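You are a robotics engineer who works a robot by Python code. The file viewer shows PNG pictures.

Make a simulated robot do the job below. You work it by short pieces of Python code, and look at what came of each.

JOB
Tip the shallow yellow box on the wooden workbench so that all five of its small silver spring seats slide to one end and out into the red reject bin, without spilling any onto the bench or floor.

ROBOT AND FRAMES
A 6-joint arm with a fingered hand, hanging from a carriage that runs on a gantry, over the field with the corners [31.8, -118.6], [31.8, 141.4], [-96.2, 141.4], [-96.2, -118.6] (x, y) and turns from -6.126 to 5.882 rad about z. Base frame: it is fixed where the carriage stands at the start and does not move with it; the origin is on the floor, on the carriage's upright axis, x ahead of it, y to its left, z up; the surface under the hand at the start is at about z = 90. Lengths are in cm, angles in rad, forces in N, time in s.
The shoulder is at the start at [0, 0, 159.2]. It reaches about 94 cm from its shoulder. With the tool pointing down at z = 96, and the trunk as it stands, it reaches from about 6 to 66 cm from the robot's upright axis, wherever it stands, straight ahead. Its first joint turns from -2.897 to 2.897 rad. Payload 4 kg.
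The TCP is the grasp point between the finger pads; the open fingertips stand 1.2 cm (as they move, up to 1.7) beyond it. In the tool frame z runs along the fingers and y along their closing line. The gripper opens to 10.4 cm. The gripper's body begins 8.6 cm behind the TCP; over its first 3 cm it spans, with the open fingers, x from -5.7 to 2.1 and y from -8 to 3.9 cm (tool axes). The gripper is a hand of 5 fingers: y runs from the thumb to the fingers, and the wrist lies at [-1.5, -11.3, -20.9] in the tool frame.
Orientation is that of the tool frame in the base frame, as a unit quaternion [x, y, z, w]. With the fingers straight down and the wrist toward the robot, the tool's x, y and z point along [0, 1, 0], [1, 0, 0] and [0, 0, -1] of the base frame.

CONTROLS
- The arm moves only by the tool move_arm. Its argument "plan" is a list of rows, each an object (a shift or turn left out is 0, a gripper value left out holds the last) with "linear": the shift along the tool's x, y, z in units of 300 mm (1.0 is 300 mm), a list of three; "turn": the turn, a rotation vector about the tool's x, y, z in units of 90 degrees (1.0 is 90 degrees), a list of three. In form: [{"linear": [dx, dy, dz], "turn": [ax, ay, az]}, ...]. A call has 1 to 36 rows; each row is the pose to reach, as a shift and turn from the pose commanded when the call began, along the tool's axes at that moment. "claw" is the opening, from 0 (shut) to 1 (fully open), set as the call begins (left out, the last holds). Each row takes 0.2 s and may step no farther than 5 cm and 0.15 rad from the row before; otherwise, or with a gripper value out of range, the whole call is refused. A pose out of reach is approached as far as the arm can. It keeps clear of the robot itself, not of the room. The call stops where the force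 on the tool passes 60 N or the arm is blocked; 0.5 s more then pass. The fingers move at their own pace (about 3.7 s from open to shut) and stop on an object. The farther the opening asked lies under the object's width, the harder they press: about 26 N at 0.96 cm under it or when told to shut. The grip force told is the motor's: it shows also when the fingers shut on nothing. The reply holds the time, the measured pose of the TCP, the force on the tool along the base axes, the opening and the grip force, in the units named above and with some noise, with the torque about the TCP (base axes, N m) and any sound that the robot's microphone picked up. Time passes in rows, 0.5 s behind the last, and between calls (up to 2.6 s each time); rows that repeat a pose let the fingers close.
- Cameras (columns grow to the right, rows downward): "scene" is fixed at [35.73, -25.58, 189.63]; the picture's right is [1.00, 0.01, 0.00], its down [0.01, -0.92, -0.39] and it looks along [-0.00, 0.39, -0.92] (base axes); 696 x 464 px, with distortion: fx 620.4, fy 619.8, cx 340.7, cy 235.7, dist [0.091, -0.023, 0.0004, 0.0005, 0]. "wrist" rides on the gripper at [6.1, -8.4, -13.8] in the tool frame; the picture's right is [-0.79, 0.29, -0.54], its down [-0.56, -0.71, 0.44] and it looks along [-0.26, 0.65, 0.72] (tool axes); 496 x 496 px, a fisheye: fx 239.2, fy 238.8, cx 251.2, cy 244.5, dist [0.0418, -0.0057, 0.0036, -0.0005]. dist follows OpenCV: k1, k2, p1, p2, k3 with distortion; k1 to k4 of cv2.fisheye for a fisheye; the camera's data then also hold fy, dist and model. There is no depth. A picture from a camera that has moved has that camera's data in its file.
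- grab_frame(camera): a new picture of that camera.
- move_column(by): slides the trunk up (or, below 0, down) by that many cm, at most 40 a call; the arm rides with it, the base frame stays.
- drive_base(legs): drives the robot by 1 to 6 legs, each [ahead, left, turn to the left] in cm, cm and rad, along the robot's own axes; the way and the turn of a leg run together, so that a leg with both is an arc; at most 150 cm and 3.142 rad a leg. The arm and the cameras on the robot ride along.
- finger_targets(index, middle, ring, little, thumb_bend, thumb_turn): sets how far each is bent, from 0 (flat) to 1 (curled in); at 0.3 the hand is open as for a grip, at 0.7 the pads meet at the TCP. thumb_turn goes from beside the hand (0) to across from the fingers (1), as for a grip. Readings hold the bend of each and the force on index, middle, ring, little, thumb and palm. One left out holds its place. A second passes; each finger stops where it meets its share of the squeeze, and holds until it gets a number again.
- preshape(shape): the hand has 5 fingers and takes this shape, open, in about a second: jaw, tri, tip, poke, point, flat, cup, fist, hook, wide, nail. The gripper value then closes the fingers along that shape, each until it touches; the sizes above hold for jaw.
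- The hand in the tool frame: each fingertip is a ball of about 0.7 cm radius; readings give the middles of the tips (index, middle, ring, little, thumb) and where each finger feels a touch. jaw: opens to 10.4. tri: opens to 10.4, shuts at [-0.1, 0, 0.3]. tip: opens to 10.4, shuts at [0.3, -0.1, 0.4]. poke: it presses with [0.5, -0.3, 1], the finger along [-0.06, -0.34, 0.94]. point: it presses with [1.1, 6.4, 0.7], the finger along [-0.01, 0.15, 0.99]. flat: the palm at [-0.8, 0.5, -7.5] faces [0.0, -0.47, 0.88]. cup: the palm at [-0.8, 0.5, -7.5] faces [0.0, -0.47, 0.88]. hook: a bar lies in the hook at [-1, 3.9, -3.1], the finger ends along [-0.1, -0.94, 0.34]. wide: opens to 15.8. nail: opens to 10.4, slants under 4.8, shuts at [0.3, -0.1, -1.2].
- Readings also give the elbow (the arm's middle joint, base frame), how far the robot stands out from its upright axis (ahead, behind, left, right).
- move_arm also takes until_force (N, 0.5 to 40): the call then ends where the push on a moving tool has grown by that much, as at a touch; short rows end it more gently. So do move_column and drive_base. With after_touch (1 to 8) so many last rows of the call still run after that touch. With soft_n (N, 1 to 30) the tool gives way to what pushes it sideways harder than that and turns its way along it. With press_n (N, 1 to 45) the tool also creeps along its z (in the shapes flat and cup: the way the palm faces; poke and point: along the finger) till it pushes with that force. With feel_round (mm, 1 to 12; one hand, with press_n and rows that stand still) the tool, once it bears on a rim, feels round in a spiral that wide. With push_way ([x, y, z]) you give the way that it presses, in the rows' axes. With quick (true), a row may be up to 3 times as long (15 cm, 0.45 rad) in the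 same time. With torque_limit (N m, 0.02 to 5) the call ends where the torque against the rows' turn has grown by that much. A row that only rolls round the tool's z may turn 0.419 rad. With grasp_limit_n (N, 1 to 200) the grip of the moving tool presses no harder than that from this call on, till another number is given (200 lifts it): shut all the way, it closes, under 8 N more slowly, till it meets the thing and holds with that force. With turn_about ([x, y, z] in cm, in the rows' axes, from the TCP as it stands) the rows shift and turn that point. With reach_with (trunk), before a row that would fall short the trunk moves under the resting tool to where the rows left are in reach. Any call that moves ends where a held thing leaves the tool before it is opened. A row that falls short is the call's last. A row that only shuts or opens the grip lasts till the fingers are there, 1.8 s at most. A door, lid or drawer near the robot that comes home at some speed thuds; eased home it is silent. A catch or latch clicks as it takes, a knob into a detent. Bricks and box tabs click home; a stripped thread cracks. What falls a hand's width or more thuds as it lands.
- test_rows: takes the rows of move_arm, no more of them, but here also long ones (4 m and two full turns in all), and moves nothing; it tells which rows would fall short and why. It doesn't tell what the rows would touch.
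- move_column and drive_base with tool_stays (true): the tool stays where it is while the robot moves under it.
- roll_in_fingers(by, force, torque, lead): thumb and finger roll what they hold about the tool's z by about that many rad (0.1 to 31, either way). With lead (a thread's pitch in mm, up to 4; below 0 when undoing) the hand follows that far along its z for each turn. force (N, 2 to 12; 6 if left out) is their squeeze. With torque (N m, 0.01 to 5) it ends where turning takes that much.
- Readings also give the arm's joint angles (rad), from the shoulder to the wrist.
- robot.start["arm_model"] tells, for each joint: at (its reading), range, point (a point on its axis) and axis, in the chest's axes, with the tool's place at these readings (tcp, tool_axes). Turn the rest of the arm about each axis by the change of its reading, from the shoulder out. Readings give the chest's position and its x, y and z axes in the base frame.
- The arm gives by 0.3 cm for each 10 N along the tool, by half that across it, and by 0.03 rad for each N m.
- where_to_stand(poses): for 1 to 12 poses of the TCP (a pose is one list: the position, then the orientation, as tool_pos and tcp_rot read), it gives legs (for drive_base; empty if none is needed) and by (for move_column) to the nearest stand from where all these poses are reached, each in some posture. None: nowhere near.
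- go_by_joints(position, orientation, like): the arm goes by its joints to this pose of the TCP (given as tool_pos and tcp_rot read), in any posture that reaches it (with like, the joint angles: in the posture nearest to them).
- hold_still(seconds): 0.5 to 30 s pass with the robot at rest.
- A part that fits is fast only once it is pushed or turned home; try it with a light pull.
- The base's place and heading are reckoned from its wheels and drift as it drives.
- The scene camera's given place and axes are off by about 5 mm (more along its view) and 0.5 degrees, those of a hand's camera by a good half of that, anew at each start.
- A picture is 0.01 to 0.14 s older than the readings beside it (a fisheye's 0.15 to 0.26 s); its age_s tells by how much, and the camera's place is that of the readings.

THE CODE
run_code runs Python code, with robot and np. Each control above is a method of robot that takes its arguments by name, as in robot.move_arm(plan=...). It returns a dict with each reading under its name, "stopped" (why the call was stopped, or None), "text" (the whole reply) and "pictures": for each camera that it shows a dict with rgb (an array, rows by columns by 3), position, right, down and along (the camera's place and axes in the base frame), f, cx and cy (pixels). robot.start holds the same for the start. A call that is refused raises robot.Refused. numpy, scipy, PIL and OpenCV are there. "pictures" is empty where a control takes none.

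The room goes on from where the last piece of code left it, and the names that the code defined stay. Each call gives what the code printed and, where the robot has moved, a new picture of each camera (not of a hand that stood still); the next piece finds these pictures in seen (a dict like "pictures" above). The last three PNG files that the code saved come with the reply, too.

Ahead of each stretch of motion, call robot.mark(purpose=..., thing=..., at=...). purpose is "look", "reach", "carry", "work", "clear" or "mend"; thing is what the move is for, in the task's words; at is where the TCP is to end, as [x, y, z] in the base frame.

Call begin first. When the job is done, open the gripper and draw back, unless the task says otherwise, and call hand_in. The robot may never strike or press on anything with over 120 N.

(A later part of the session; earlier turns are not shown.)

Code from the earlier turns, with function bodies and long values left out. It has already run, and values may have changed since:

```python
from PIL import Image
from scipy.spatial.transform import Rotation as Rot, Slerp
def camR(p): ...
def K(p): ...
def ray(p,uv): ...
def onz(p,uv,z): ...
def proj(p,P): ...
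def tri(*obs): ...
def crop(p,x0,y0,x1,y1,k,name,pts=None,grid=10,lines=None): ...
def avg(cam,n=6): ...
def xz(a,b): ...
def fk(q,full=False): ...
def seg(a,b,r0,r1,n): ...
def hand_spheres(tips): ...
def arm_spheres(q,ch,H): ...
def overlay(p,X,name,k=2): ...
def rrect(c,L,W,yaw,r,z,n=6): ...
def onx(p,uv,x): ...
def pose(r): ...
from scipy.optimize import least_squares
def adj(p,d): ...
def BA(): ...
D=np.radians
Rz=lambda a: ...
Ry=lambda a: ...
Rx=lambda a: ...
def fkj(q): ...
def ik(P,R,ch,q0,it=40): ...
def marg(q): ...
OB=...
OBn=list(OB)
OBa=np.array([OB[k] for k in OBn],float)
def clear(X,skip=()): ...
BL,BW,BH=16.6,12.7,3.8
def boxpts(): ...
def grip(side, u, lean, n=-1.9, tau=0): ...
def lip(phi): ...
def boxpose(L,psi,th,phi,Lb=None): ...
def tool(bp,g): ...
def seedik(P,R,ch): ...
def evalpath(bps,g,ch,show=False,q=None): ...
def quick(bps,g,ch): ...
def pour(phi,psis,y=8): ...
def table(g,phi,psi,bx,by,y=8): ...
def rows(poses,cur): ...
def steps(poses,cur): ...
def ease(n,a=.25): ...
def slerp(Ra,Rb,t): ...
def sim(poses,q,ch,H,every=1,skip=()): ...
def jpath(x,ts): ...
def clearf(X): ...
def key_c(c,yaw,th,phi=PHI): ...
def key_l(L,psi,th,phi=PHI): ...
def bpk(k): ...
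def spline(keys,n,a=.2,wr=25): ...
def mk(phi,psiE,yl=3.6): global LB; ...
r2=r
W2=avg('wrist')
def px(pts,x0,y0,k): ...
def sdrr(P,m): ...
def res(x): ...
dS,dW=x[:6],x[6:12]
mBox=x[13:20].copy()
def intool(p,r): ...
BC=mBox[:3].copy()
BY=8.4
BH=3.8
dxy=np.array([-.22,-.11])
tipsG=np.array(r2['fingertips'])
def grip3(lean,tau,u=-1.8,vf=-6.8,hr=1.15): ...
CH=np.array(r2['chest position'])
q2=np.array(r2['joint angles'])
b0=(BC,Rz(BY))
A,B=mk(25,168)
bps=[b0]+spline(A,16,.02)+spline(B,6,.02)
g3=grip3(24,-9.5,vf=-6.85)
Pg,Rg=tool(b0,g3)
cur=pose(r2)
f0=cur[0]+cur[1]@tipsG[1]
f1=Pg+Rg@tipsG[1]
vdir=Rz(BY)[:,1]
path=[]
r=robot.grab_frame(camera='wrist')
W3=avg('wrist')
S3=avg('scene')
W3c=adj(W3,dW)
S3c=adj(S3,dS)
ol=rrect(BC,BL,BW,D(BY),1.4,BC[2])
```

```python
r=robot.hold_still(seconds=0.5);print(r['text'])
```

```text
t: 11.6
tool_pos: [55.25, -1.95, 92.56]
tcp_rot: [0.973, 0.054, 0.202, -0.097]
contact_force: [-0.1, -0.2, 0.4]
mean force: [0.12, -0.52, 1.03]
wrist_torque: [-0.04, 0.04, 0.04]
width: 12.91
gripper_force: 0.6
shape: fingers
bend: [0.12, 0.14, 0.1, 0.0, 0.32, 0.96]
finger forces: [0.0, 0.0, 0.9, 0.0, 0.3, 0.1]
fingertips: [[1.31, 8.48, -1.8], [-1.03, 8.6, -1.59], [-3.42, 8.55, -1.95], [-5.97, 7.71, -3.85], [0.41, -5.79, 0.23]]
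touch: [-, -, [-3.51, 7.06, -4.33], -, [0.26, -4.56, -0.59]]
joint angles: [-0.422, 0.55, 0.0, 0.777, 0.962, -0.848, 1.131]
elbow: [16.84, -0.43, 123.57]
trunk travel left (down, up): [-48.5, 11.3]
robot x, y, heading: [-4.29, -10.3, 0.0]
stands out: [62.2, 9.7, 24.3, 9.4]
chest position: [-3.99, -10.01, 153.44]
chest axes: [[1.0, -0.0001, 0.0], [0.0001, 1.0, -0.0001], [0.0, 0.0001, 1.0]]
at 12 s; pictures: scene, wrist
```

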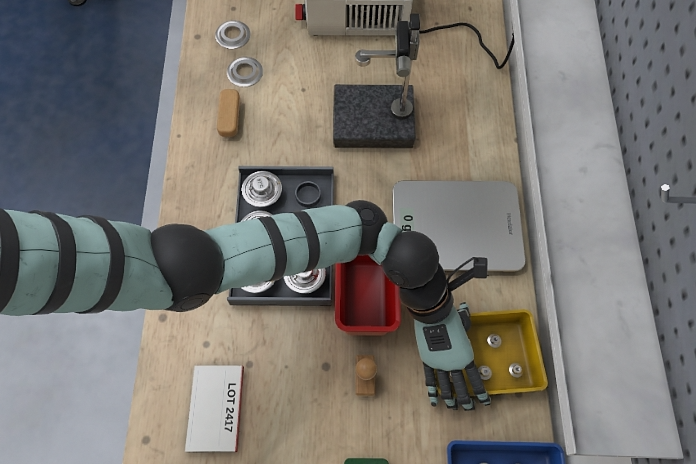

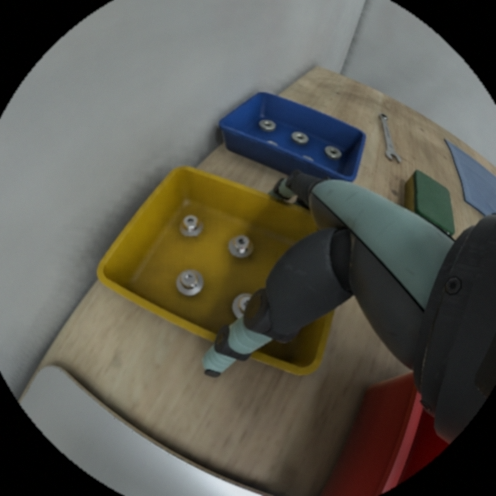

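```python
r=robot.finger_targets(index=0.24,middle=0.24,ring=0.19,thumb_bend=0.6);print(r['text'])
```

```text
t: 12.8
tool_pos: [55.47, -2.0, 92.82]
tcp_rot: [0.973, 0.054, 0.203, -0.096]
contact_force: [-3.2, -1.3, 8.4]
mean force: [-1.46, -0.53, 4.91]
wrist_torque: [-0.17, -0.01, -0.05]
width: 12.35
gripper_force: 11.0
shape: fingers
bend: [0.12, 0.18, 0.09, 0.0, 0.17, 0.94]
finger forces: [3.6, 3.7, 4.2, 0.0, 10.1, 0.0]
fingertips: [[1.52, 8.35, -1.19], [-1.1, 8.15, -0.33], [-3.41, 8.76, -1.58], [-5.97, 7.71, -3.85], [0.6, -5.5, 0.19]]
touch: [[1.32, 7.22, -2.01], [-1.0, 7.08, -3.11], [-3.44, 6.78, -4.01], -, [0.47, -4.6, -0.15]]
joint angles: [-0.422, 0.548, 0.0, 0.789, 0.972, -0.852, 1.119]
elbow: [16.74, -0.77, 123.32]
trunk travel left (down, up): [-48.5, 11.3]
robot x, y, heading: [-4.29, -10.31, 0.0]
stands out: [62.4, 9.7, 24.3, 9.4]
chest position: [-3.96, -9.99, 153.46]
chest axes: [[1.0, -0.0001, 0.0002], [0.0001, 1.0, -0.0001], [-0.0002, 0.0001, 1.0]]
at 13 s; pictures: scene, wrist
```

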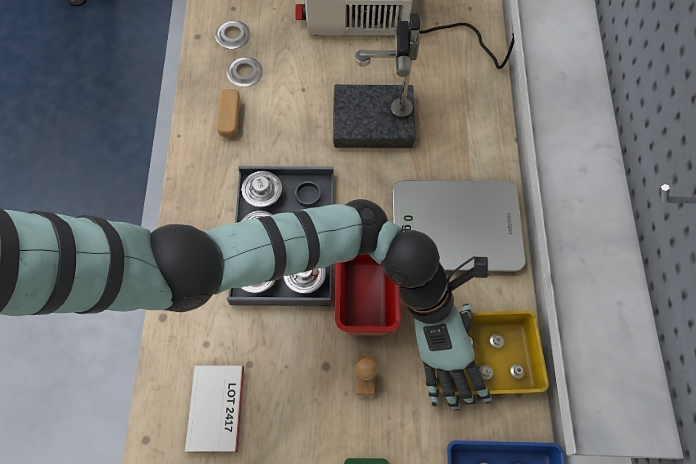

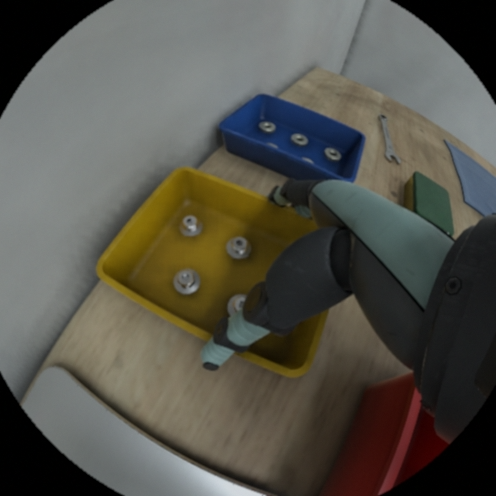

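```python
r4=r;W4=avg('wrist');S4=avg('scene');W4c=adj(W4,dW);S4c=adj(S4,dS)
P4,R4=pose(r4);tips4=np.array(r4['fingertips'])@R4.T+P4
print(tips4);print([R4@np.array(t)+P4 for t in r4['touch'] if t is not None and not isinstance(t,str)])
crop(W4c,90,150,350,390,5,'a.png',pts=proj(W4c,tips4))
crop(S4c,400,280,560,425,7,'c.png',pts=proj(S4c,tips4))
print(intool(W4,r4)['position'],intool(W2,r2)['position'])
```

```text
[[ 57.6  -10.3   93.13]
 [ 55.51 -10.09  91.33]
 [ 53.02 -11.1   91.41]
 [ 49.66 -10.72  92.59]
 [ 55.3    3.45  93.8 ]]
[array([56.94, -9.38, 93.97]), array([54.38, -9.62, 94.04]), array([51.77, -9.68, 93.91]), array([55.18,  2.49, 93.9 ])]
[  6.01  -8.5  -13.89] [  6.1   -8.37 -13.83]
at 13 s; pictures: a.png, c.png
```

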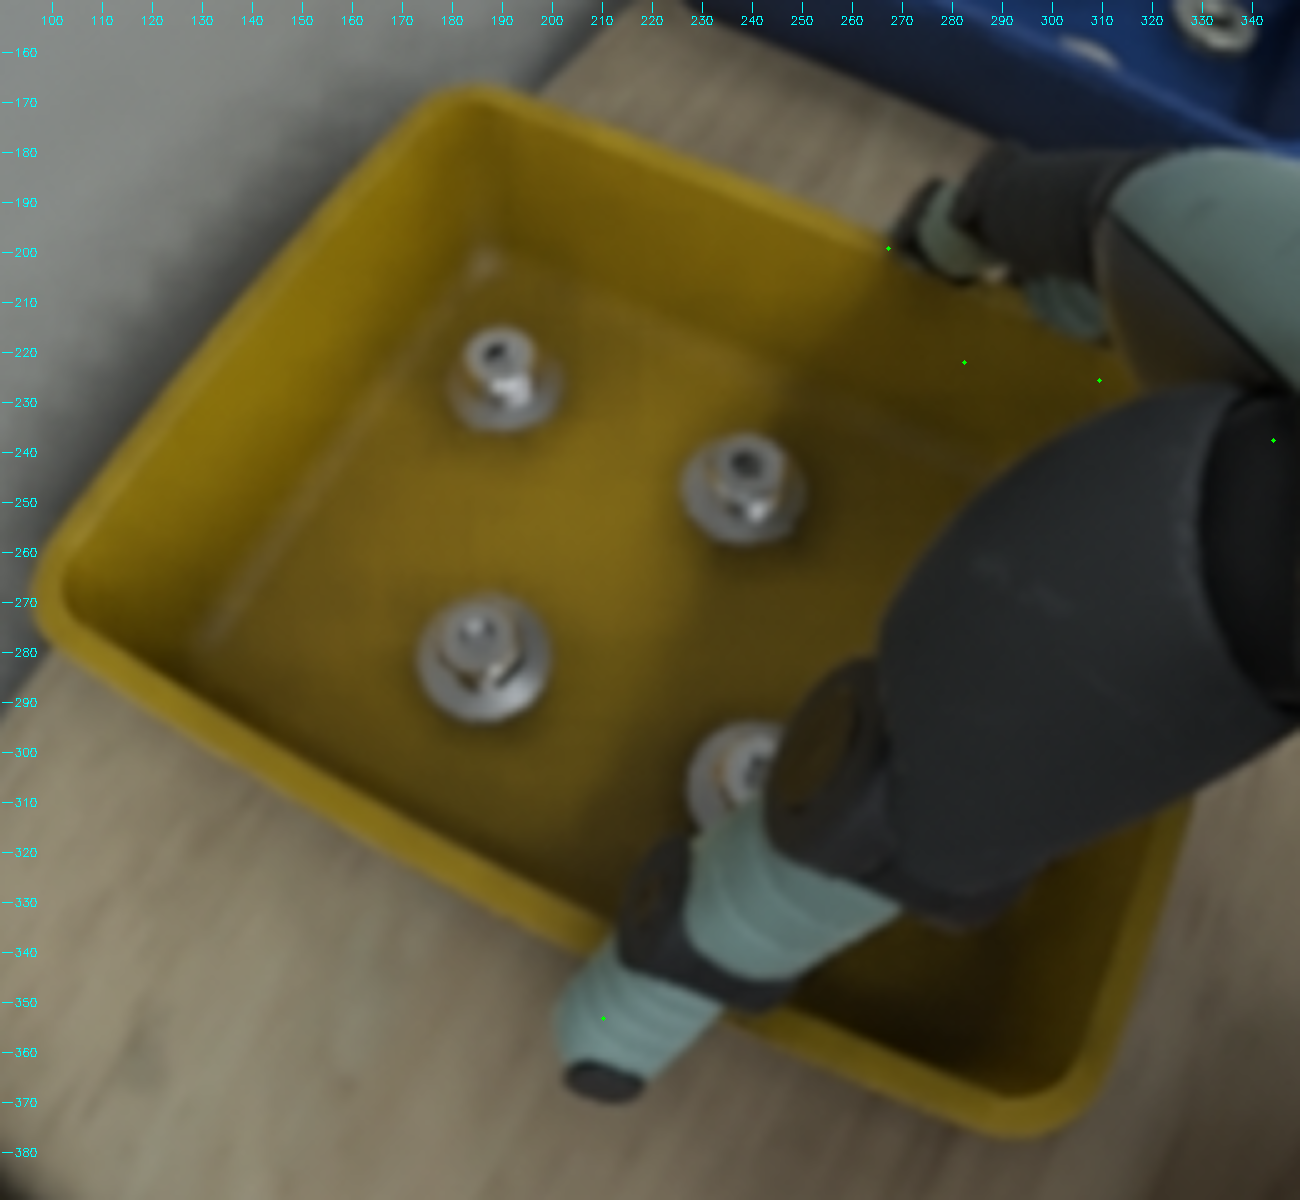

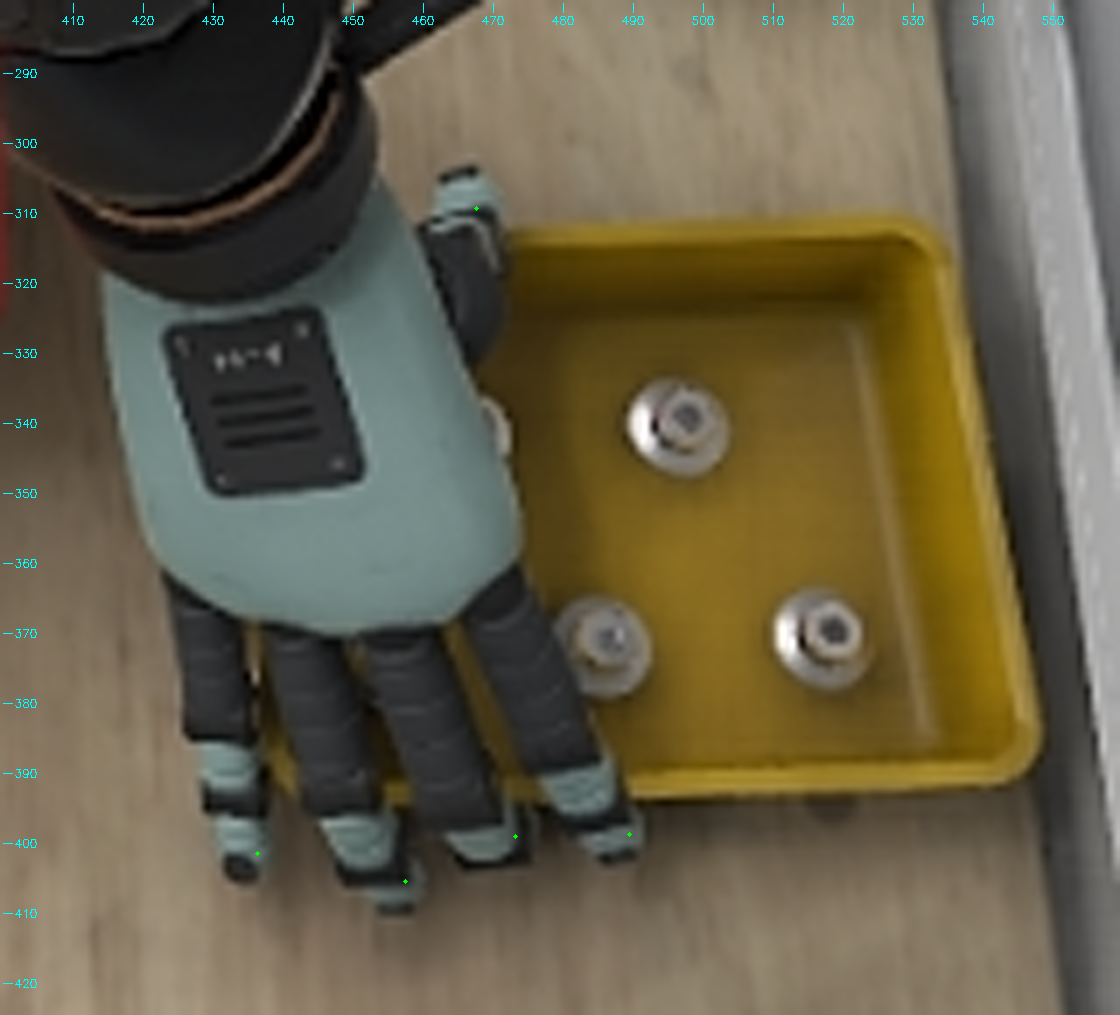

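```python
Wt=intool(adj(W2,dW),r2)
ip=onx(Wt,(235,334),.55);tp=onx(Wt,(211.5,353.5),.6);mc=onx(Wt,(270,308),.5)
print(tp,ip,mc);d=R4@(tp-ip);print('thumb dir world',d,np.degrees(np.arctan2(d[1],-d[2])))
def yel(rgb):
    a=rgb.astype(float);return (np.minimum(a[...,0],a[...,1]*1.25)-a[...,2])/(a.sum(2)/3+8)
from scipy.ndimage import map_coordinates,gaussian_filter
Y=yel(W4['rgb']);Image.fromarray(np.clip(Y*150,0,255).astype(np.uint8)).resize((992,992)).save('a.png')
```

```text
[ 0.6  -5.35  0.22] [ 0.55 -4.24 -1.98] [ 0.5  -3.21 -4.79]
thumb dir world [ 0.73  1.54 -1.78] 40.977099378502864
at 13 s; pictures: a.png
```

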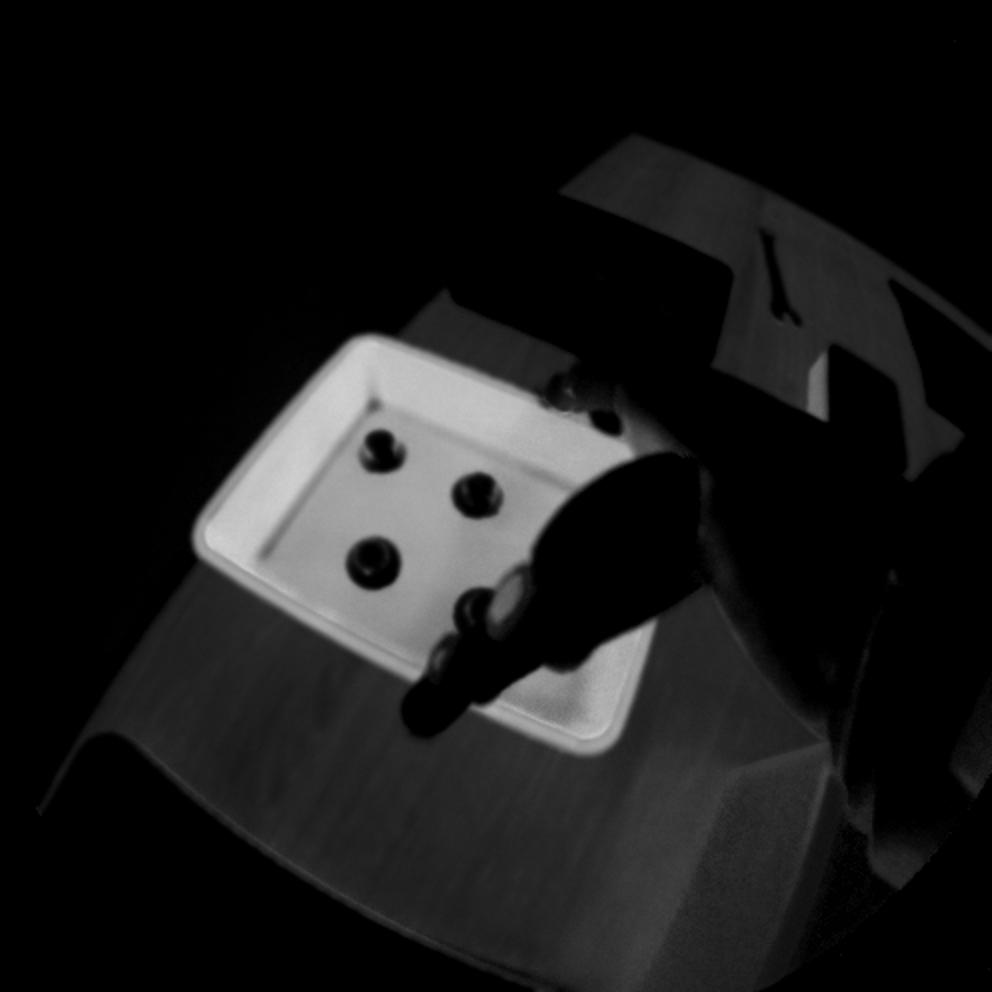

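```python
BL,BW=16.64,12.69
def dense(poly,ds=.4):
    out=[]
    for a,b in zip(poly[:-1],poly[1:]):
        n=max(1,int(np.ceil(np.linalg.norm(b-a)/ds)));out+=[a+(b-a)*i/n for i in range(n)]
    return np.array(out)
RIM=dense(rrect((0,0),BL,BW,0,1.4,0,6))
def fitbox(p,bp,planar=None,wins=(14,6,3),show=None):
    Y=gaussian_filter(yel(p['rgb']),.6);V=p['rgb'].astype(float);c,R=bp
    for win in wins:
        uv=proj(p,RIM@R.T+c);t=np.roll(uv,-1,0)-np.roll(uv,1,0);nn=np.c_[t[:,1],-t[:,0]];nn/=np.linalg.norm(nn,axis=1,keepdims=True)
        if np.mean(np.sum(nn*(uv-uv.mean(0)),1))<0: nn=-nn
        ss=np.arange(-win,win+.01,.25);idx=[];tg=[]
        for i in range(len(uv)):
            L=uv[i]+ss[:,None]*nn[i];y=map_coordinates(Y,[L[:,1],L[:,0]],order=1);g=np.gradient(y);j=g.argmin()
            if 0<j<len(ss)-1 and g[j]<-.025 and y[max(0,j-8)]>.7: idx.append(i);tg.append(L[j])
        idx=np.array(idx);tg=np.array(tg)
        def mkp(x): return (np.r_[c[:2]+x[:2],planar],Rot.from_rotvec([0,0,x[5]]).as_matrix()@R) if planar else (c+x[:3],Rot.from_rotvec(x[3:]).as_matrix()@R)
        def f(x):
            cc,RR=mkp(x);return np.r_[np.sum((proj(p,RIM[idx]@RR.T+cc)-tg)*nn[idx],1),x*1e-2]
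        o=least_squares(f,np.zeros(6),loss='cauchy',f_scale=win/5);c,R=mkp(o.x)
    print('fit n',len(idx),'med px %.2f'%np.median(np.abs(o.fun)))
    if show: crop(p,0,0,p['rgb'].shape[1],p['rgb'].shape[0],2.5,show,lines=[proj(p,RIM@R.T+c)],grid=50)
    return c,R
eul=lambda R:Rot.from_matrix(R).as_euler('ZYX',degrees=True)
b4=fitbox(W4c,(BC+[.5,.1,0],Rz(3)));print(b4[0],eul(b4[1]))
tipsP=np.array([[.6,.9,.45],[-1,.9,.45],[-2.6,1,.05],[-4.5,1.1,-1.2],[0,-1,.35]]);HG=hand_spheres(tipsP)
b0=(np.r_[b4[0][:2],94.1],Rz(eul(b4[1])[0]));BC0=BC.copy();BY0=BY;BC=b0[0];BY=eul(b4[1])[0]
def pinch(lean,tau,u=-2.2,hr=1.1,yaw=0):
    R=Rz(yaw)@grip(1,0,lean,0,tau)[1];T=tipsP@R.T
    return np.array([u,-5.85,-BH+hr-T[:,2].min()]),R
for lean,tau in[(24,-8),(18,-8),(18,0),(24,0)]:
    g=pinch(lean,tau,yaw=5);print(lean,tau,g[0],(tipsP@g[1].T+g[0]+[0,0,BH])[:,2])
    for phi in(15,25,35,45):
        for psi in(150,160,170,180):
            A,B=mk(phi,psi);bps=[b0]+spline(A,16,.02)+spline(B,6,.02)
            w=evalpath(bps,g,CH,False,q2)
            if w[0]<.1: print('   ',phi,psi,w)
```

```text
fit n 123 med px 0.24
[57.79 -3.37 94.04] [ 3.17 -0.96  0.91]
24 -8 [-2.2  -5.85 -1.47] [2.04 1.4  1.1  1.45 2.15]
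    15 150 [ 0.01  0.11  1.74 -0.9 ]
    15 160 [ 0.01  0.34  2.88 -1.  ]
    15 170 [ 0.01  0.24  3.98 -1.  ]
    15 180 [ 0.01  0.13  3.27 -0.1 ]
    25 150 [ 0.01  0.18  2.26 -0.8 ]
    25 160 [ 0.01  0.33  3.35 -0.8 ]
    25 170 [ 0.01  0.32  3.25 -0.8 ]
    25 180 [0.01 0.2  3.63 1.6 ]
    35 150 [ 0.01  0.19  2.49 -0.9 ]
    35 160 [ 0.01  0.33  3.47 -0.9 ]
    35 170 [0.01 0.33 2.25 0.5 ]
    35 180 [0.01 0.06 4.05 1.8 ]
    45 150 [ 0.01  0.1   1.9  -1.2 ]
    45 160 [ 0.01  0.33  1.4  -0.9 ]
    45 170 [0.01 0.1  2.49 1.4 ]
18 -8 [-2.2  -5.85 -1.72] [1.72 1.23 1.1  1.68 1.89]
    15 160 [ 0.01  0.25  2.63 -1.8 ]
    15 170 [ 0.01  0.25  3.92 -1.8 ]
    15 180 [ 0.01  0.26  2.7  -0.7 ]
    25 160 [ 0.01  0.24  2.9  -1.6 ]
    25 170 [ 0.01  0.25  2.57 -1.6 ]
    25 180 [0.01 0.25 2.95 0.7 ]
    35 160 [ 0.01  0.24  2.11 -1.6 ]
    35 170 [ 0.01  0.24  1.5  -0.3 ]
18 0 [-2.2  -5.85 -1.85] [1.71 1.21 1.1  1.7  1.62]
    15 150 [ 0.01  0.2   3.53 -1.2 ]
    15 160 [ 0.01  0.2   4.49 -1.2 ]
    15 170 [ 0.01  0.2   3.63 -1.  ]
    15 180 [0.   0.21 4.2  1.2 ]
    25 150 [ 0.01  0.19  3.32 -1.3 ]
    25 160 [ 0.01  0.2   3.42 -1.3 ]
    25 170 [0.01 0.2  3.03 0.1 ]
    25 180 [0.01 0.1  3.79 1.7 ]
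    35 150 [ 0.01  0.2   2.26 -1.6 ]
    35 160 [ 0.01  0.19  1.71 -1.  ]
    35 170 [0.01 0.09 2.26 1.  ]
24 0 [-2.2  -5.85 -1.6 ] [2.04 1.39 1.1  1.47 1.88]
    15 150 [ 0.01  0.27  3.77 -0.4 ]
    15 160 [ 0.01  0.27  4.84 -0.4 ]
    15 170 [ 0.01  0.25  4.3  -0.2 ]
    15 180 [0.   0.12 4.61 2.1 ]
    25 150 [ 0.01  0.27  4.18 -0.5 ]
    25 160 [ 0.01  0.27  4.3  -0.5 ]
    25 170 [0.01 0.27 3.57 0.8 ]
    25 180 [0.   0.21 5.22 2.1 ]
    35 150 [ 0.01  0.27  3.97 -0.8 ]
    35 160 [ 0.01  0.27  2.49 -0.3 ]
    35 170 [0.01 0.27 3.96 1.9 ]
    45 150 [ 0.01  0.27  2.01 -1.4 ]
    45 160 [0.01 0.27 2.32 0.9 ]
at 13 s; pictures: none, as the robot has not moved
```

```python
g4=pinch(22,-5,hr=1.3,yaw=4.5);g4[0][1]=-5.95;Pg,Rg=tool(b0,g4);print(Pg)
cmd=path[-1]
robot.mark(purpose='mend',thing='shallow yellow box',at=[float(v) for v in Pg])
up=[(cmd[0]+[0,-.15,0],cmd[1]),(cmd[0]+[0,-.4,0],cmd[1])]+[(cmd[0]+[0,-.4-1.3*t,4.9*t],cmd[1]) for t in ease(6,.4)]
r=robot.move_arm(plan=rows(up,cmd),claw=1.0);print(r['text']);cmd=up[-1]
if r['stopped'] is None and max(r['finger forces'])<.5:
    full=15.8 if r['shape']=='wide' else 10.4
    a=cmd[0];c1=np.r_[Pg[0],Pg[1]+1,a[2]+.8];c2=np.r_[Pg[:2],a[2]+1]
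    path=[((1-t)**3*a+3*t*(1-t)**2*c1+3*t*t*(1-t)*c2+t**3*Pg,slerp(cmd[1],Rg,min(1,t*1.4))) for t in ease(17,.25)]
    r=robot.move_arm(plan=rows(path,cmd),claw=2.6/full);print(r['text']);cmd=path[-1]
    P,R=pose(r);print(np.array(r['fingertips'])@R.T+P)
```

```text
[55.92 -9.44 92.7 ]
t: 14.6
tool_pos: [55.1, -3.61, 97.44]
tcp_rot: [0.973, 0.054, 0.202, -0.097]
contact_force: [-0.2, 0.6, -0.2]
wrist_torque: [0.0, 0.0, 0.0]
width: 15.72
gripper_force: 0.0
shape: wide
bend: [0.11, 0.14, 0.1, 0.0, 0.0, 0.96]
finger forces: [0.0, 0.1, 0.0, 0.1, 0.0, 0.0]
fingertips: [[1.38, 8.5, -1.72], [-1.05, 8.6, -1.62], [-3.36, 8.58, -1.93], [-6.01, 7.77, -4.04], [0.09, -8.53, -1.5]]
joint angles: [-0.407, 0.52, 0.0, 1.0, 1.159, -0.942, 0.859]
elbow: [15.93, -1.17, 122.76]
joints allow a turn about the tool's z of: [1.222, -2.967]
trunk travel left (down, up): [-48.5, 11.3]
robot x, y, heading: [-4.29, -10.3, 0.0]
stands out: [62.1, 9.6, 23.7, 9.4]
chest position: [-3.98, -9.98, 153.45]
chest axes: [[1.0, 0.0, 0.0], [0.0, 1.0, 0.0], [0.0, 0.0, 1.0]]
t: 18.4
tool_pos: [55.94, -9.26, 92.62]
tcp_rot: [0.978, 0.06, 0.189, -0.058]
contact_force: [0.5, 0.2, -0.4]
wrist_torque: [0.0, 0.01, 0.04]
width: 2.58
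gripper_force: 0.1
shape: wide
bend: [0.6, 0.6, 0.6, 0.6, 0.6, 1.0]
finger forces: [0.1, 0.0, 0.1, 0.0, 0.1, 0.1]
fingertips: [[0.66, 1.94, 0.37], [-0.97, 2.02, 0.38], [-2.81, 2.06, 0.06], [-4.74, 2.12, -1.18], [0.07, -2.11, 0.3]]
joint angles: [-0.307, 0.545, 0.0, 0.775, 0.967, -0.796, 1.002]
elbow: [17.61, -3.1, 123.15]
joints allow a turn about the tool's z of: [0.524, -2.443]
trunk travel left (down, up): [-48.5, 11.3]
robot x, y, heading: [-4.29, -10.3, 0.0]
stands out: [62.1, 9.4, 19.3, 9.4]
chest position: [-3.98, -9.99, 153.45]
chest axes: [[1.0, 0.0, 0.0], [0.0, 1.0, 0.0], [0.0, 0.0, 1.0]]
[[ 56.95 -11.06  92.35]
 [ 55.47 -11.29  91.72]
 [ 53.66 -11.55  91.32]
 [ 51.44 -11.96  91.73]
 [ 55.82  -7.13  92.56]]
at 18 s; pictures: scene, wrist
```

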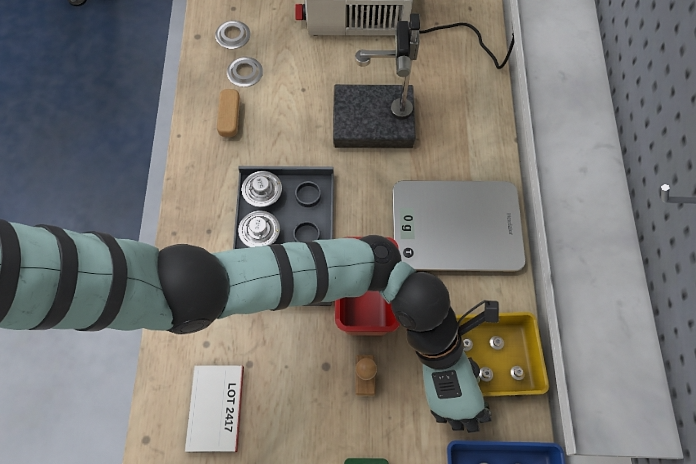

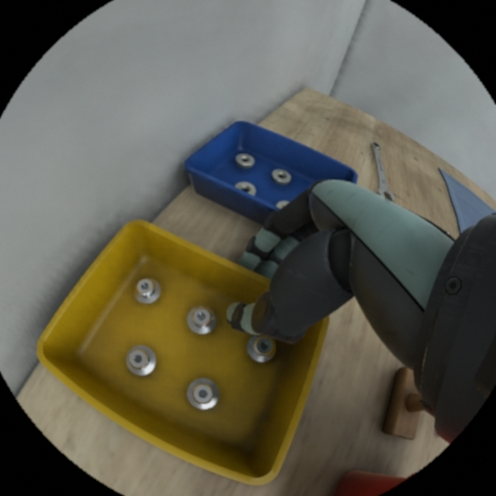

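```python
W5=adj(avg('wrist'),dW);b5=fitbox(W5,b0);print(b5[0],eul(b5[1]))
P,R=pose(r);loc=Rz(eul(b5[1])[0]).T@(P-b5[0]);print('tcp in box',loc)
dv=float(np.clip(-6.0-loc[1],-.6,.6))
tgt=(cmd[0]+[0,dv,0],cmd[1])
robot.mark(purpose='reach',thing='shallow yellow box',at=[float(v) for v in tgt[0]])
r=robot.move_arm(plan=rows([tgt]*5,cmd),claw=0.0,grasp_limit_n=200);print(r['text']);cmd=tgt
r6=r;W6=adj(avg('wrist'),dW);b6=fitbox(W6,b5,show='a.png');print(b6[0],eul(b6[1]))
```

```text
fit n 129 med px 0.24
[57.89 -3.76 94.02] [3.57 0.9  0.93]
tcp in box [-2.29 -5.36 -1.4 ]
t: 20.5
tool_pos: [55.96, -9.96, 92.68]
tcp_rot: [0.979, 0.059, 0.188, -0.057]
contact_force: [-0.5, 0.2, 0.2]
mean force: [-0.22, 0.11, 0.18]
wrist_torque: [-0.04, -0.05, 0.01]
width: 0.1
gripper_force: 25.9
shape: wide
bend: [0.71, 0.71, 0.71, 0.72, 0.68, 1.0]
finger forces: [13.5, 4.9, 3.7, 0.1, 22.1, 0.0]
fingertips: [[0.62, 0.59, 0.45], [-1.03, 0.4, 0.22], [-2.55, 0.19, -0.05], [-4.44, 0.21, -1.29], [0.05, -0.82, 0.24]]
touch: [[0.58, 0.1, 0.41], [-0.91, -0.12, 0.28], [-2.55, -0.3, 0.01], -, [0.01, -0.27, 0.08]]
joint angles: [-0.295, 0.543, 0.0, 0.782, 0.962, -0.796, 0.993]
elbow: [17.65, -3.38, 123.31]
joints allow a turn about the tool's z of: [0.524, -2.443]
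trunk travel left (down, up): [-48.5, 11.3]
robot x, y, heading: [-4.29, -10.3, 0.0]
stands out: [61.8, 9.4, 18.8, 9.4]
chest position: [-3.98, -9.98, 153.45]
chest axes: [[1.0, 0.0, 0.0], [0.0, 1.0, 0.0], [0.0, 0.0, 1.0]]
fit n 131 med px 0.26
[58.27 -4.06 94.17] [1.15 1.19 0.62]
at 20 s; pictures: scene, wrist, a.png
```

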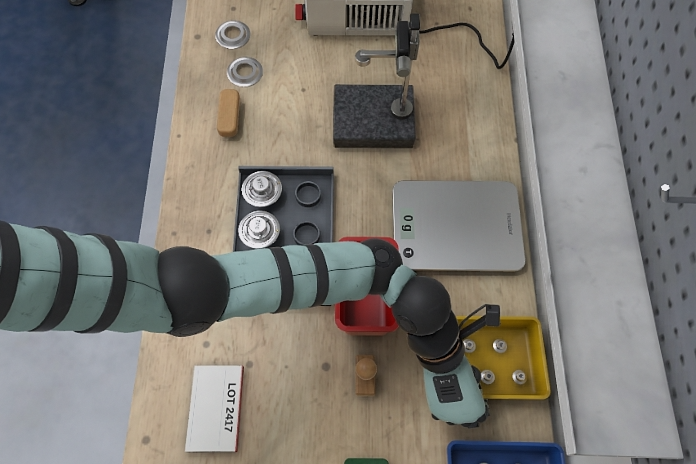

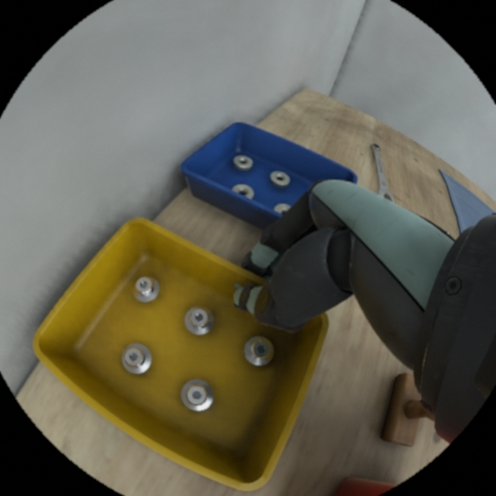

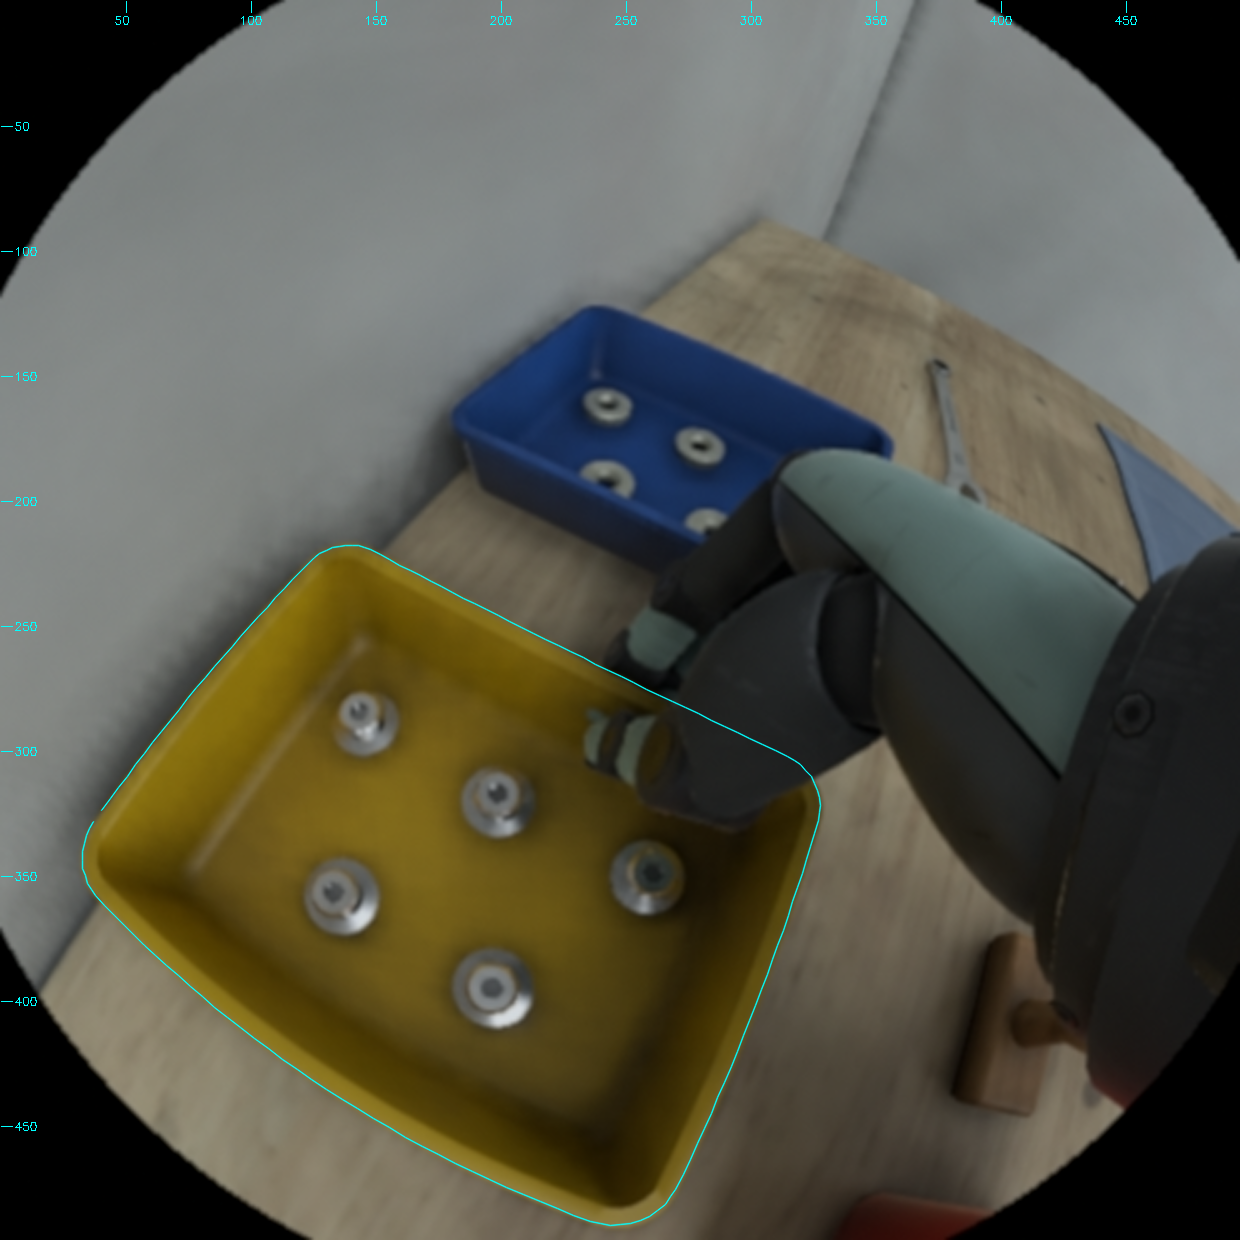

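```python
def ingrip(b,r):
    P,R=pose(r);return b[1].T@(P-b[0]),b[1].T@R
def wristpic(r,n=4):
    p=avg('wrist',n);P,R=pose(r);q=dict(p);q['position']=R@Wt['position']+P
    for k in('right','down','along'): q[k]=R@Wt[k]
    return q
def boxof(tp,g):
    R=tp[1]@g[1].T;return tp[0]-R@g[0],R
G6=ingrip(b6,r6);cmd6=cmd
path=[(cmd[0]+[-1.6*t**1.3,.3*t*t,5.5*t],cmd[1]) for t in ease(7,.4)]
robot.mark(purpose='carry',thing='shallow yellow box',at=[float(v) for v in path[-1][0]])
r=robot.move_arm(plan=rows(path,cmd));print(r['text']);cmd=path[-1];r7=r
W7=wristpic(r);b7=fitbox(W7,boxof(pose(r),G6),wins=(25,14,6,3),show='a.png');print(b7[0],eul(b7[1]));G7=ingrip(b7,r7);print(G6[0],G7[0])
```

```text
t: 22.3
tool_pos: [54.47, -9.56, 98.21]
tcp_rot: [0.979, 0.059, 0.188, -0.057]
contact_force: [0.4, -0.9, -2.1]
wrist_torque: [-0.11, 0.01, 0.01]
width: 0.1
gripper_force: 26.0
shape: wide
bend: [0.7, 0.71, 0.72, 0.72, 0.68, 1.0]
finger forces: [13.6, 5.4, 3.3, 0.0, 22.1, 0.0]
fingertips: [[0.62, 0.59, 0.45], [-0.98, 0.34, 0.22], [-2.56, 0.14, 0.03], [-4.44, 0.21, -1.29], [0.05, -0.82, 0.24]]
touch: [[0.62, 0.11, 0.39], [-0.95, -0.11, 0.26], [-2.47, -0.37, -0.02], -, [-0.02, -0.25, 0.17]]
joint angles: [-0.332, 0.494, 0.0, 1.063, 1.236, -0.908, 0.681]
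elbow: [15.91, -3.08, 122.16]
joints allow a turn about the tool's z of: [1.396, -2.967]
trunk travel left (down, up): [-48.5, 11.3]
robot x, y, heading: [-4.29, -10.3, 0.0]
stands out: [60.2, 9.4, 20.2, 9.4]
chest position: [-3.98, -9.98, 153.45]
chest axes: [[1.0, 0.0, -0.0001], [0.0, 1.0, 0.0], [0.0001, 0.0, 1.0]]
fit n 138 med px 0.25
[56.88 -3.79 99.19] [-1.68  3.37 -4.01]
[-2.39 -5.87 -1.48] [-2.18 -5.75 -1.52]
at 22 s; pictures: scene, wrist, a.png
```

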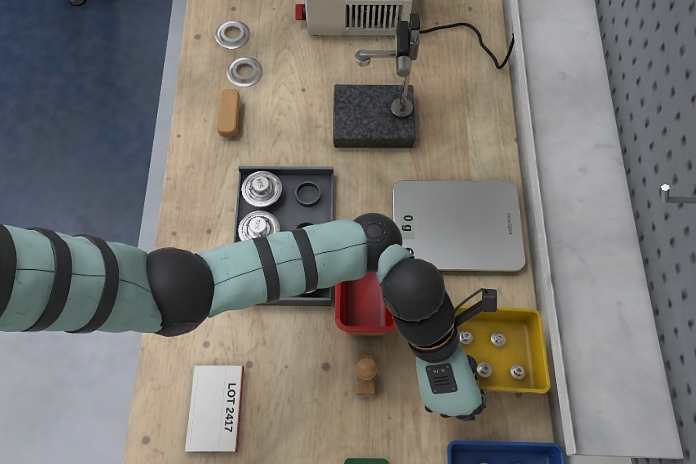

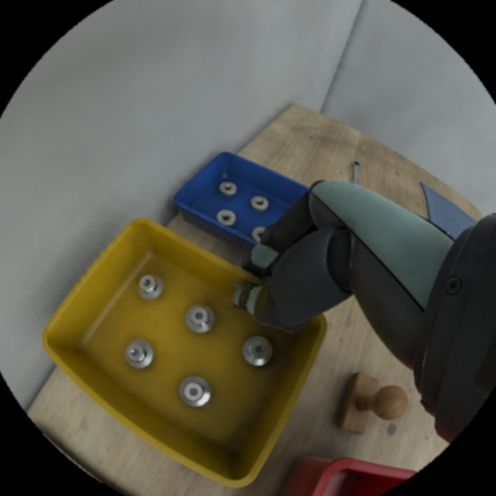

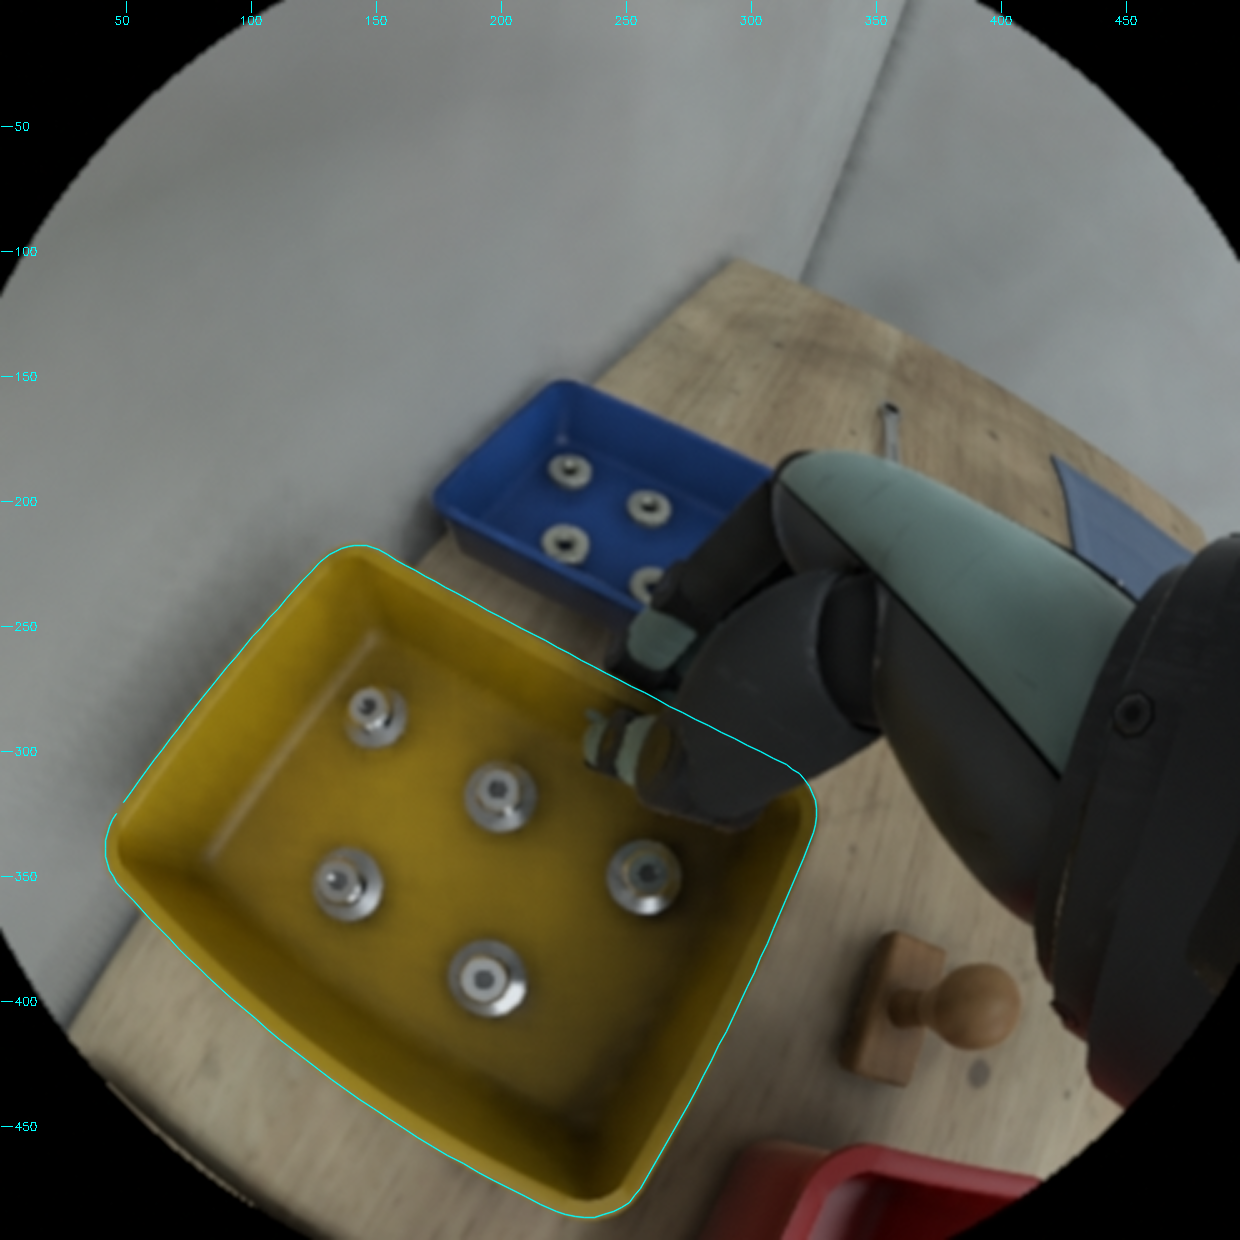

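```python
HG=hand_spheres(r7['fingertips']);q7=np.array(r7['joint angles'])
def keyof(b):
    gb=b[1].T@[0,0,-1.];th=np.degrees(np.arccos(-gb[2]));phi=np.degrees(np.arctan2(gb[1],gb[0]))
    M=b[1]@(Ry(th)@Rz(-phi)).T;return np.r_[b[0],np.degrees(np.arctan2(M[1,0],M[0,0]))%360,th,phi]
k7=keyof(b7);print(k7)
phi=28;LB=lip(phi);yl=4.6
kc=lambda c,y,t,p=phi:key_c(c,y,t,p);kl=lambda L,p,t:key_l(L,p,t,phi)
A=[k7,kc([54.5,-2.3,104],18,5,45),kc([51,1,106.5],65,6,36),kc([48.5,4,107.3],105,14),kl([39.5,yl,105],158,35),kl([39.5,yl,103.5],170,57)]
B=[A[-1],kl([40.3,yl,100.8],175,76),kl([41,yl,99],177,90),kl([41.3,yl,98.8],177,105),kl([41.3,yl,98.8],177,120),kl([41.3,yl,99],177,135)]
pa=spline(A,30,.2);tp=[tool(b,G7) for b in pa];print(steps(tp,pose(r7)))
print(evalpath(pa[1::2]+spline(B,9,.02),G7,CH,True,q7))
print(robot.test_rows(plan=rows(tp[1::2]+[tool(b,G7) for b in spline(B,9,.02)],pose(r7)))['text'])
```

```text
[56.88 -3.79 99.19 48.34  5.24 49.91]
(np.float64(1.370963053916654), 0.12264101104260941)
0 tilt 5 [54.37 -9.45 99.1 ] [-0.33  0.47  1.14  1.24 -0.93  0.6 ] e 0.00 sv 10.1 (6.3, 'blue', 44) (2.1, 'wall', 70)
1 tilt 5 [ 54.17  -9.08 101.36] [-0.31  0.42  1.3   1.24 -0.98  0.42] e 0.00 sv 9.3 (8.0, 'blue', 57) (2.5, 'wall', 70)
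2 tilt 5 [ 54.18  -8.38 103.2 ] [-0.27  0.37  1.45  1.12 -1.07  0.29] e 0.00 sv 7.3 (9.4, 'blue', 57) (2.6, 'binE', 190)
3 tilt 5 [ 54.49  -7.35 104.16] [-0.2   0.32  1.54  0.84 -1.16  0.29] e 0.00 sv 5.4 (8.9, 'shelf', 75) (3.3, 'binE', 188)
4 tilt 5 [ 54.9   -5.98 104.85] [-0.1   0.29  1.59  0.34 -1.23  0.48] e 0.00 sv 4.0 (8.4, 'wall', 25) (3.9, 'binE', 186)
5 tilt 6 [ 55.23  -4.29 105.36] [ 0.03  0.33  1.56 -0.31 -1.24  0.8 ] e 0.00 sv 4.1 (7.3, 'wall', 25) (4.3, 'binE', 183)
6 tilt 7 [ 55.36  -2.23 105.76] [ 0.1   0.41  1.46 -0.76 -1.19  0.97] e 0.00 sv 5.8 (6.6, 'wall', 25) (4.4, 'binE', 176)
7 tilt 9 [ 55.27   0.29 106.12] [ 0.1   0.5   1.35 -0.98 -1.14  0.95] e 0.00 sv 7.4 (5.2, 'shelf', 74) (3.5, 'binE', 168)
8 tilt 12 [ 54.96   2.51 106.61] [ 0.08  0.57  1.26 -1.11 -1.12  0.86] e 0.00 sv 8.3 (3.8, 'shelf', 74) (3.3, 'binE', 167)
9 tilt 17 [ 54.59   3.67 107.65] [ 0.06  0.6   1.25 -1.21 -1.11  0.77] e 0.00 sv 8.5 (3.1, 'shelf', 73) (3.4, 'binE', 243)
10 tilt 25 [ 54.15   4.17 109.96] [ 0.05  0.61  1.34 -1.33 -1.12  0.69] e 0.00 sv 8.0 (3.1, 'shelf', 72) (4.0, 'binE', 243)
11 tilt 35 [ 53.28   4.77 112.13] [ 0.03  0.56  1.5  -1.39 -1.11  0.58] e 0.00 sv 7.2 (4.3, 'shelf', 71) (4.2, 'binE', 166)
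12 tilt 46 [ 51.7    6.18 113.61] [ 0.    0.46  1.69 -1.33 -1.1   0.41] e 0.00 sv 6.2 (5.4, 'shelf', 59) (4.0, 'binE', 167)
13 tilt 54 [ 50.1    7.65 114.56] [-0.04  0.34  1.84 -1.18 -1.08  0.19] e 0.00 sv 5.4 (5.6, 'shelf', 58) (3.9, 'binE', 167)
14 tilt 57 [ 49.46   8.23 114.84] [-0.06  0.29  1.89 -1.09 -1.07  0.08] e 0.00 sv 5.2 (6.0, 'shelf', 58) (3.8, 'binE', 167)
15 tilt 65 [ 47.9    8.87 114.83] [-0.1   0.15  1.99 -0.83 -0.99 -0.25] e 0.00 sv 5.3 (8.1, 'shelf', 58) (3.2, 'binE', 167)
16 tilt 74 [ 46.16   9.37 114.6 ] [-0.16  0.01  2.04 -0.6  -0.84 -0.54] e 0.00 sv 6.1 (11.0, 'shelf', 58) (2.5, 'binE', 167)
17 tilt 83 [ 44.36   9.66 114.02] [-0.2  -0.11  2.06 -0.45 -0.64 -0.77] e 0.00 sv 7.0 (13.7, 'shelf', 54) (1.9, 'binE', 167)
18 tilt 91 [ 42.49   9.84 113.48] [-0.26 -0.21  2.04 -0.34 -0.41 -0.94] e 0.00 sv 7.4 (13.5, 'binW', 75) (1.3, 'binE', 87)
19 tilt 100 [ 40.42   9.96 113.34] [-0.32 -0.29  2.   -0.24 -0.17 -1.08] e 0.01 sv 7.2 (12.0, 'parts', 75) (1.4, 'binE', 87)
20 tilt 109 [ 38.28  10.07 112.99] [-0.38 -0.35  1.94 -0.18  0.08 -1.2 ] e 0.00 sv 6.5 (9.3, 'parts', 75) (1.7, 'binE', 87)
21 tilt 118 [ 36.13  10.19 112.32] [-0.43 -0.38  1.84 -0.15  0.33 -1.31] e 0.00 sv 5.5 (6.5, 'parts', 75) (2.0, 'binE', 87)
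22 tilt 127 [ 34.13  10.29 111.41] [-0.46 -0.38  1.7  -0.16  0.58 -1.43] e 0.01 sv 4.4 (3.8, 'parts', 75) (2.1, 'binE', 1)
23 tilt 135 [ 32.4   10.38 110.33] [-0.43 -0.35  1.55 -0.27  0.81 -1.6 ] e 0.00 sv 3.2 (1.4, 'parts', 75) (2.2, 'binE', 1)
[0.01 0.08 3.16 1.4 ]
every row is in reach
fingertips at the last pose, as now bent (base frame): [[33.0, 11.2, 110.0], [32.3, 10.5, 111.3], [31.6, 9.8, 112.7], [29.9, 9.4, 113.9], [32.7, 9.8, 110.1]]
at 22 s; pictures: scene, wrist
```

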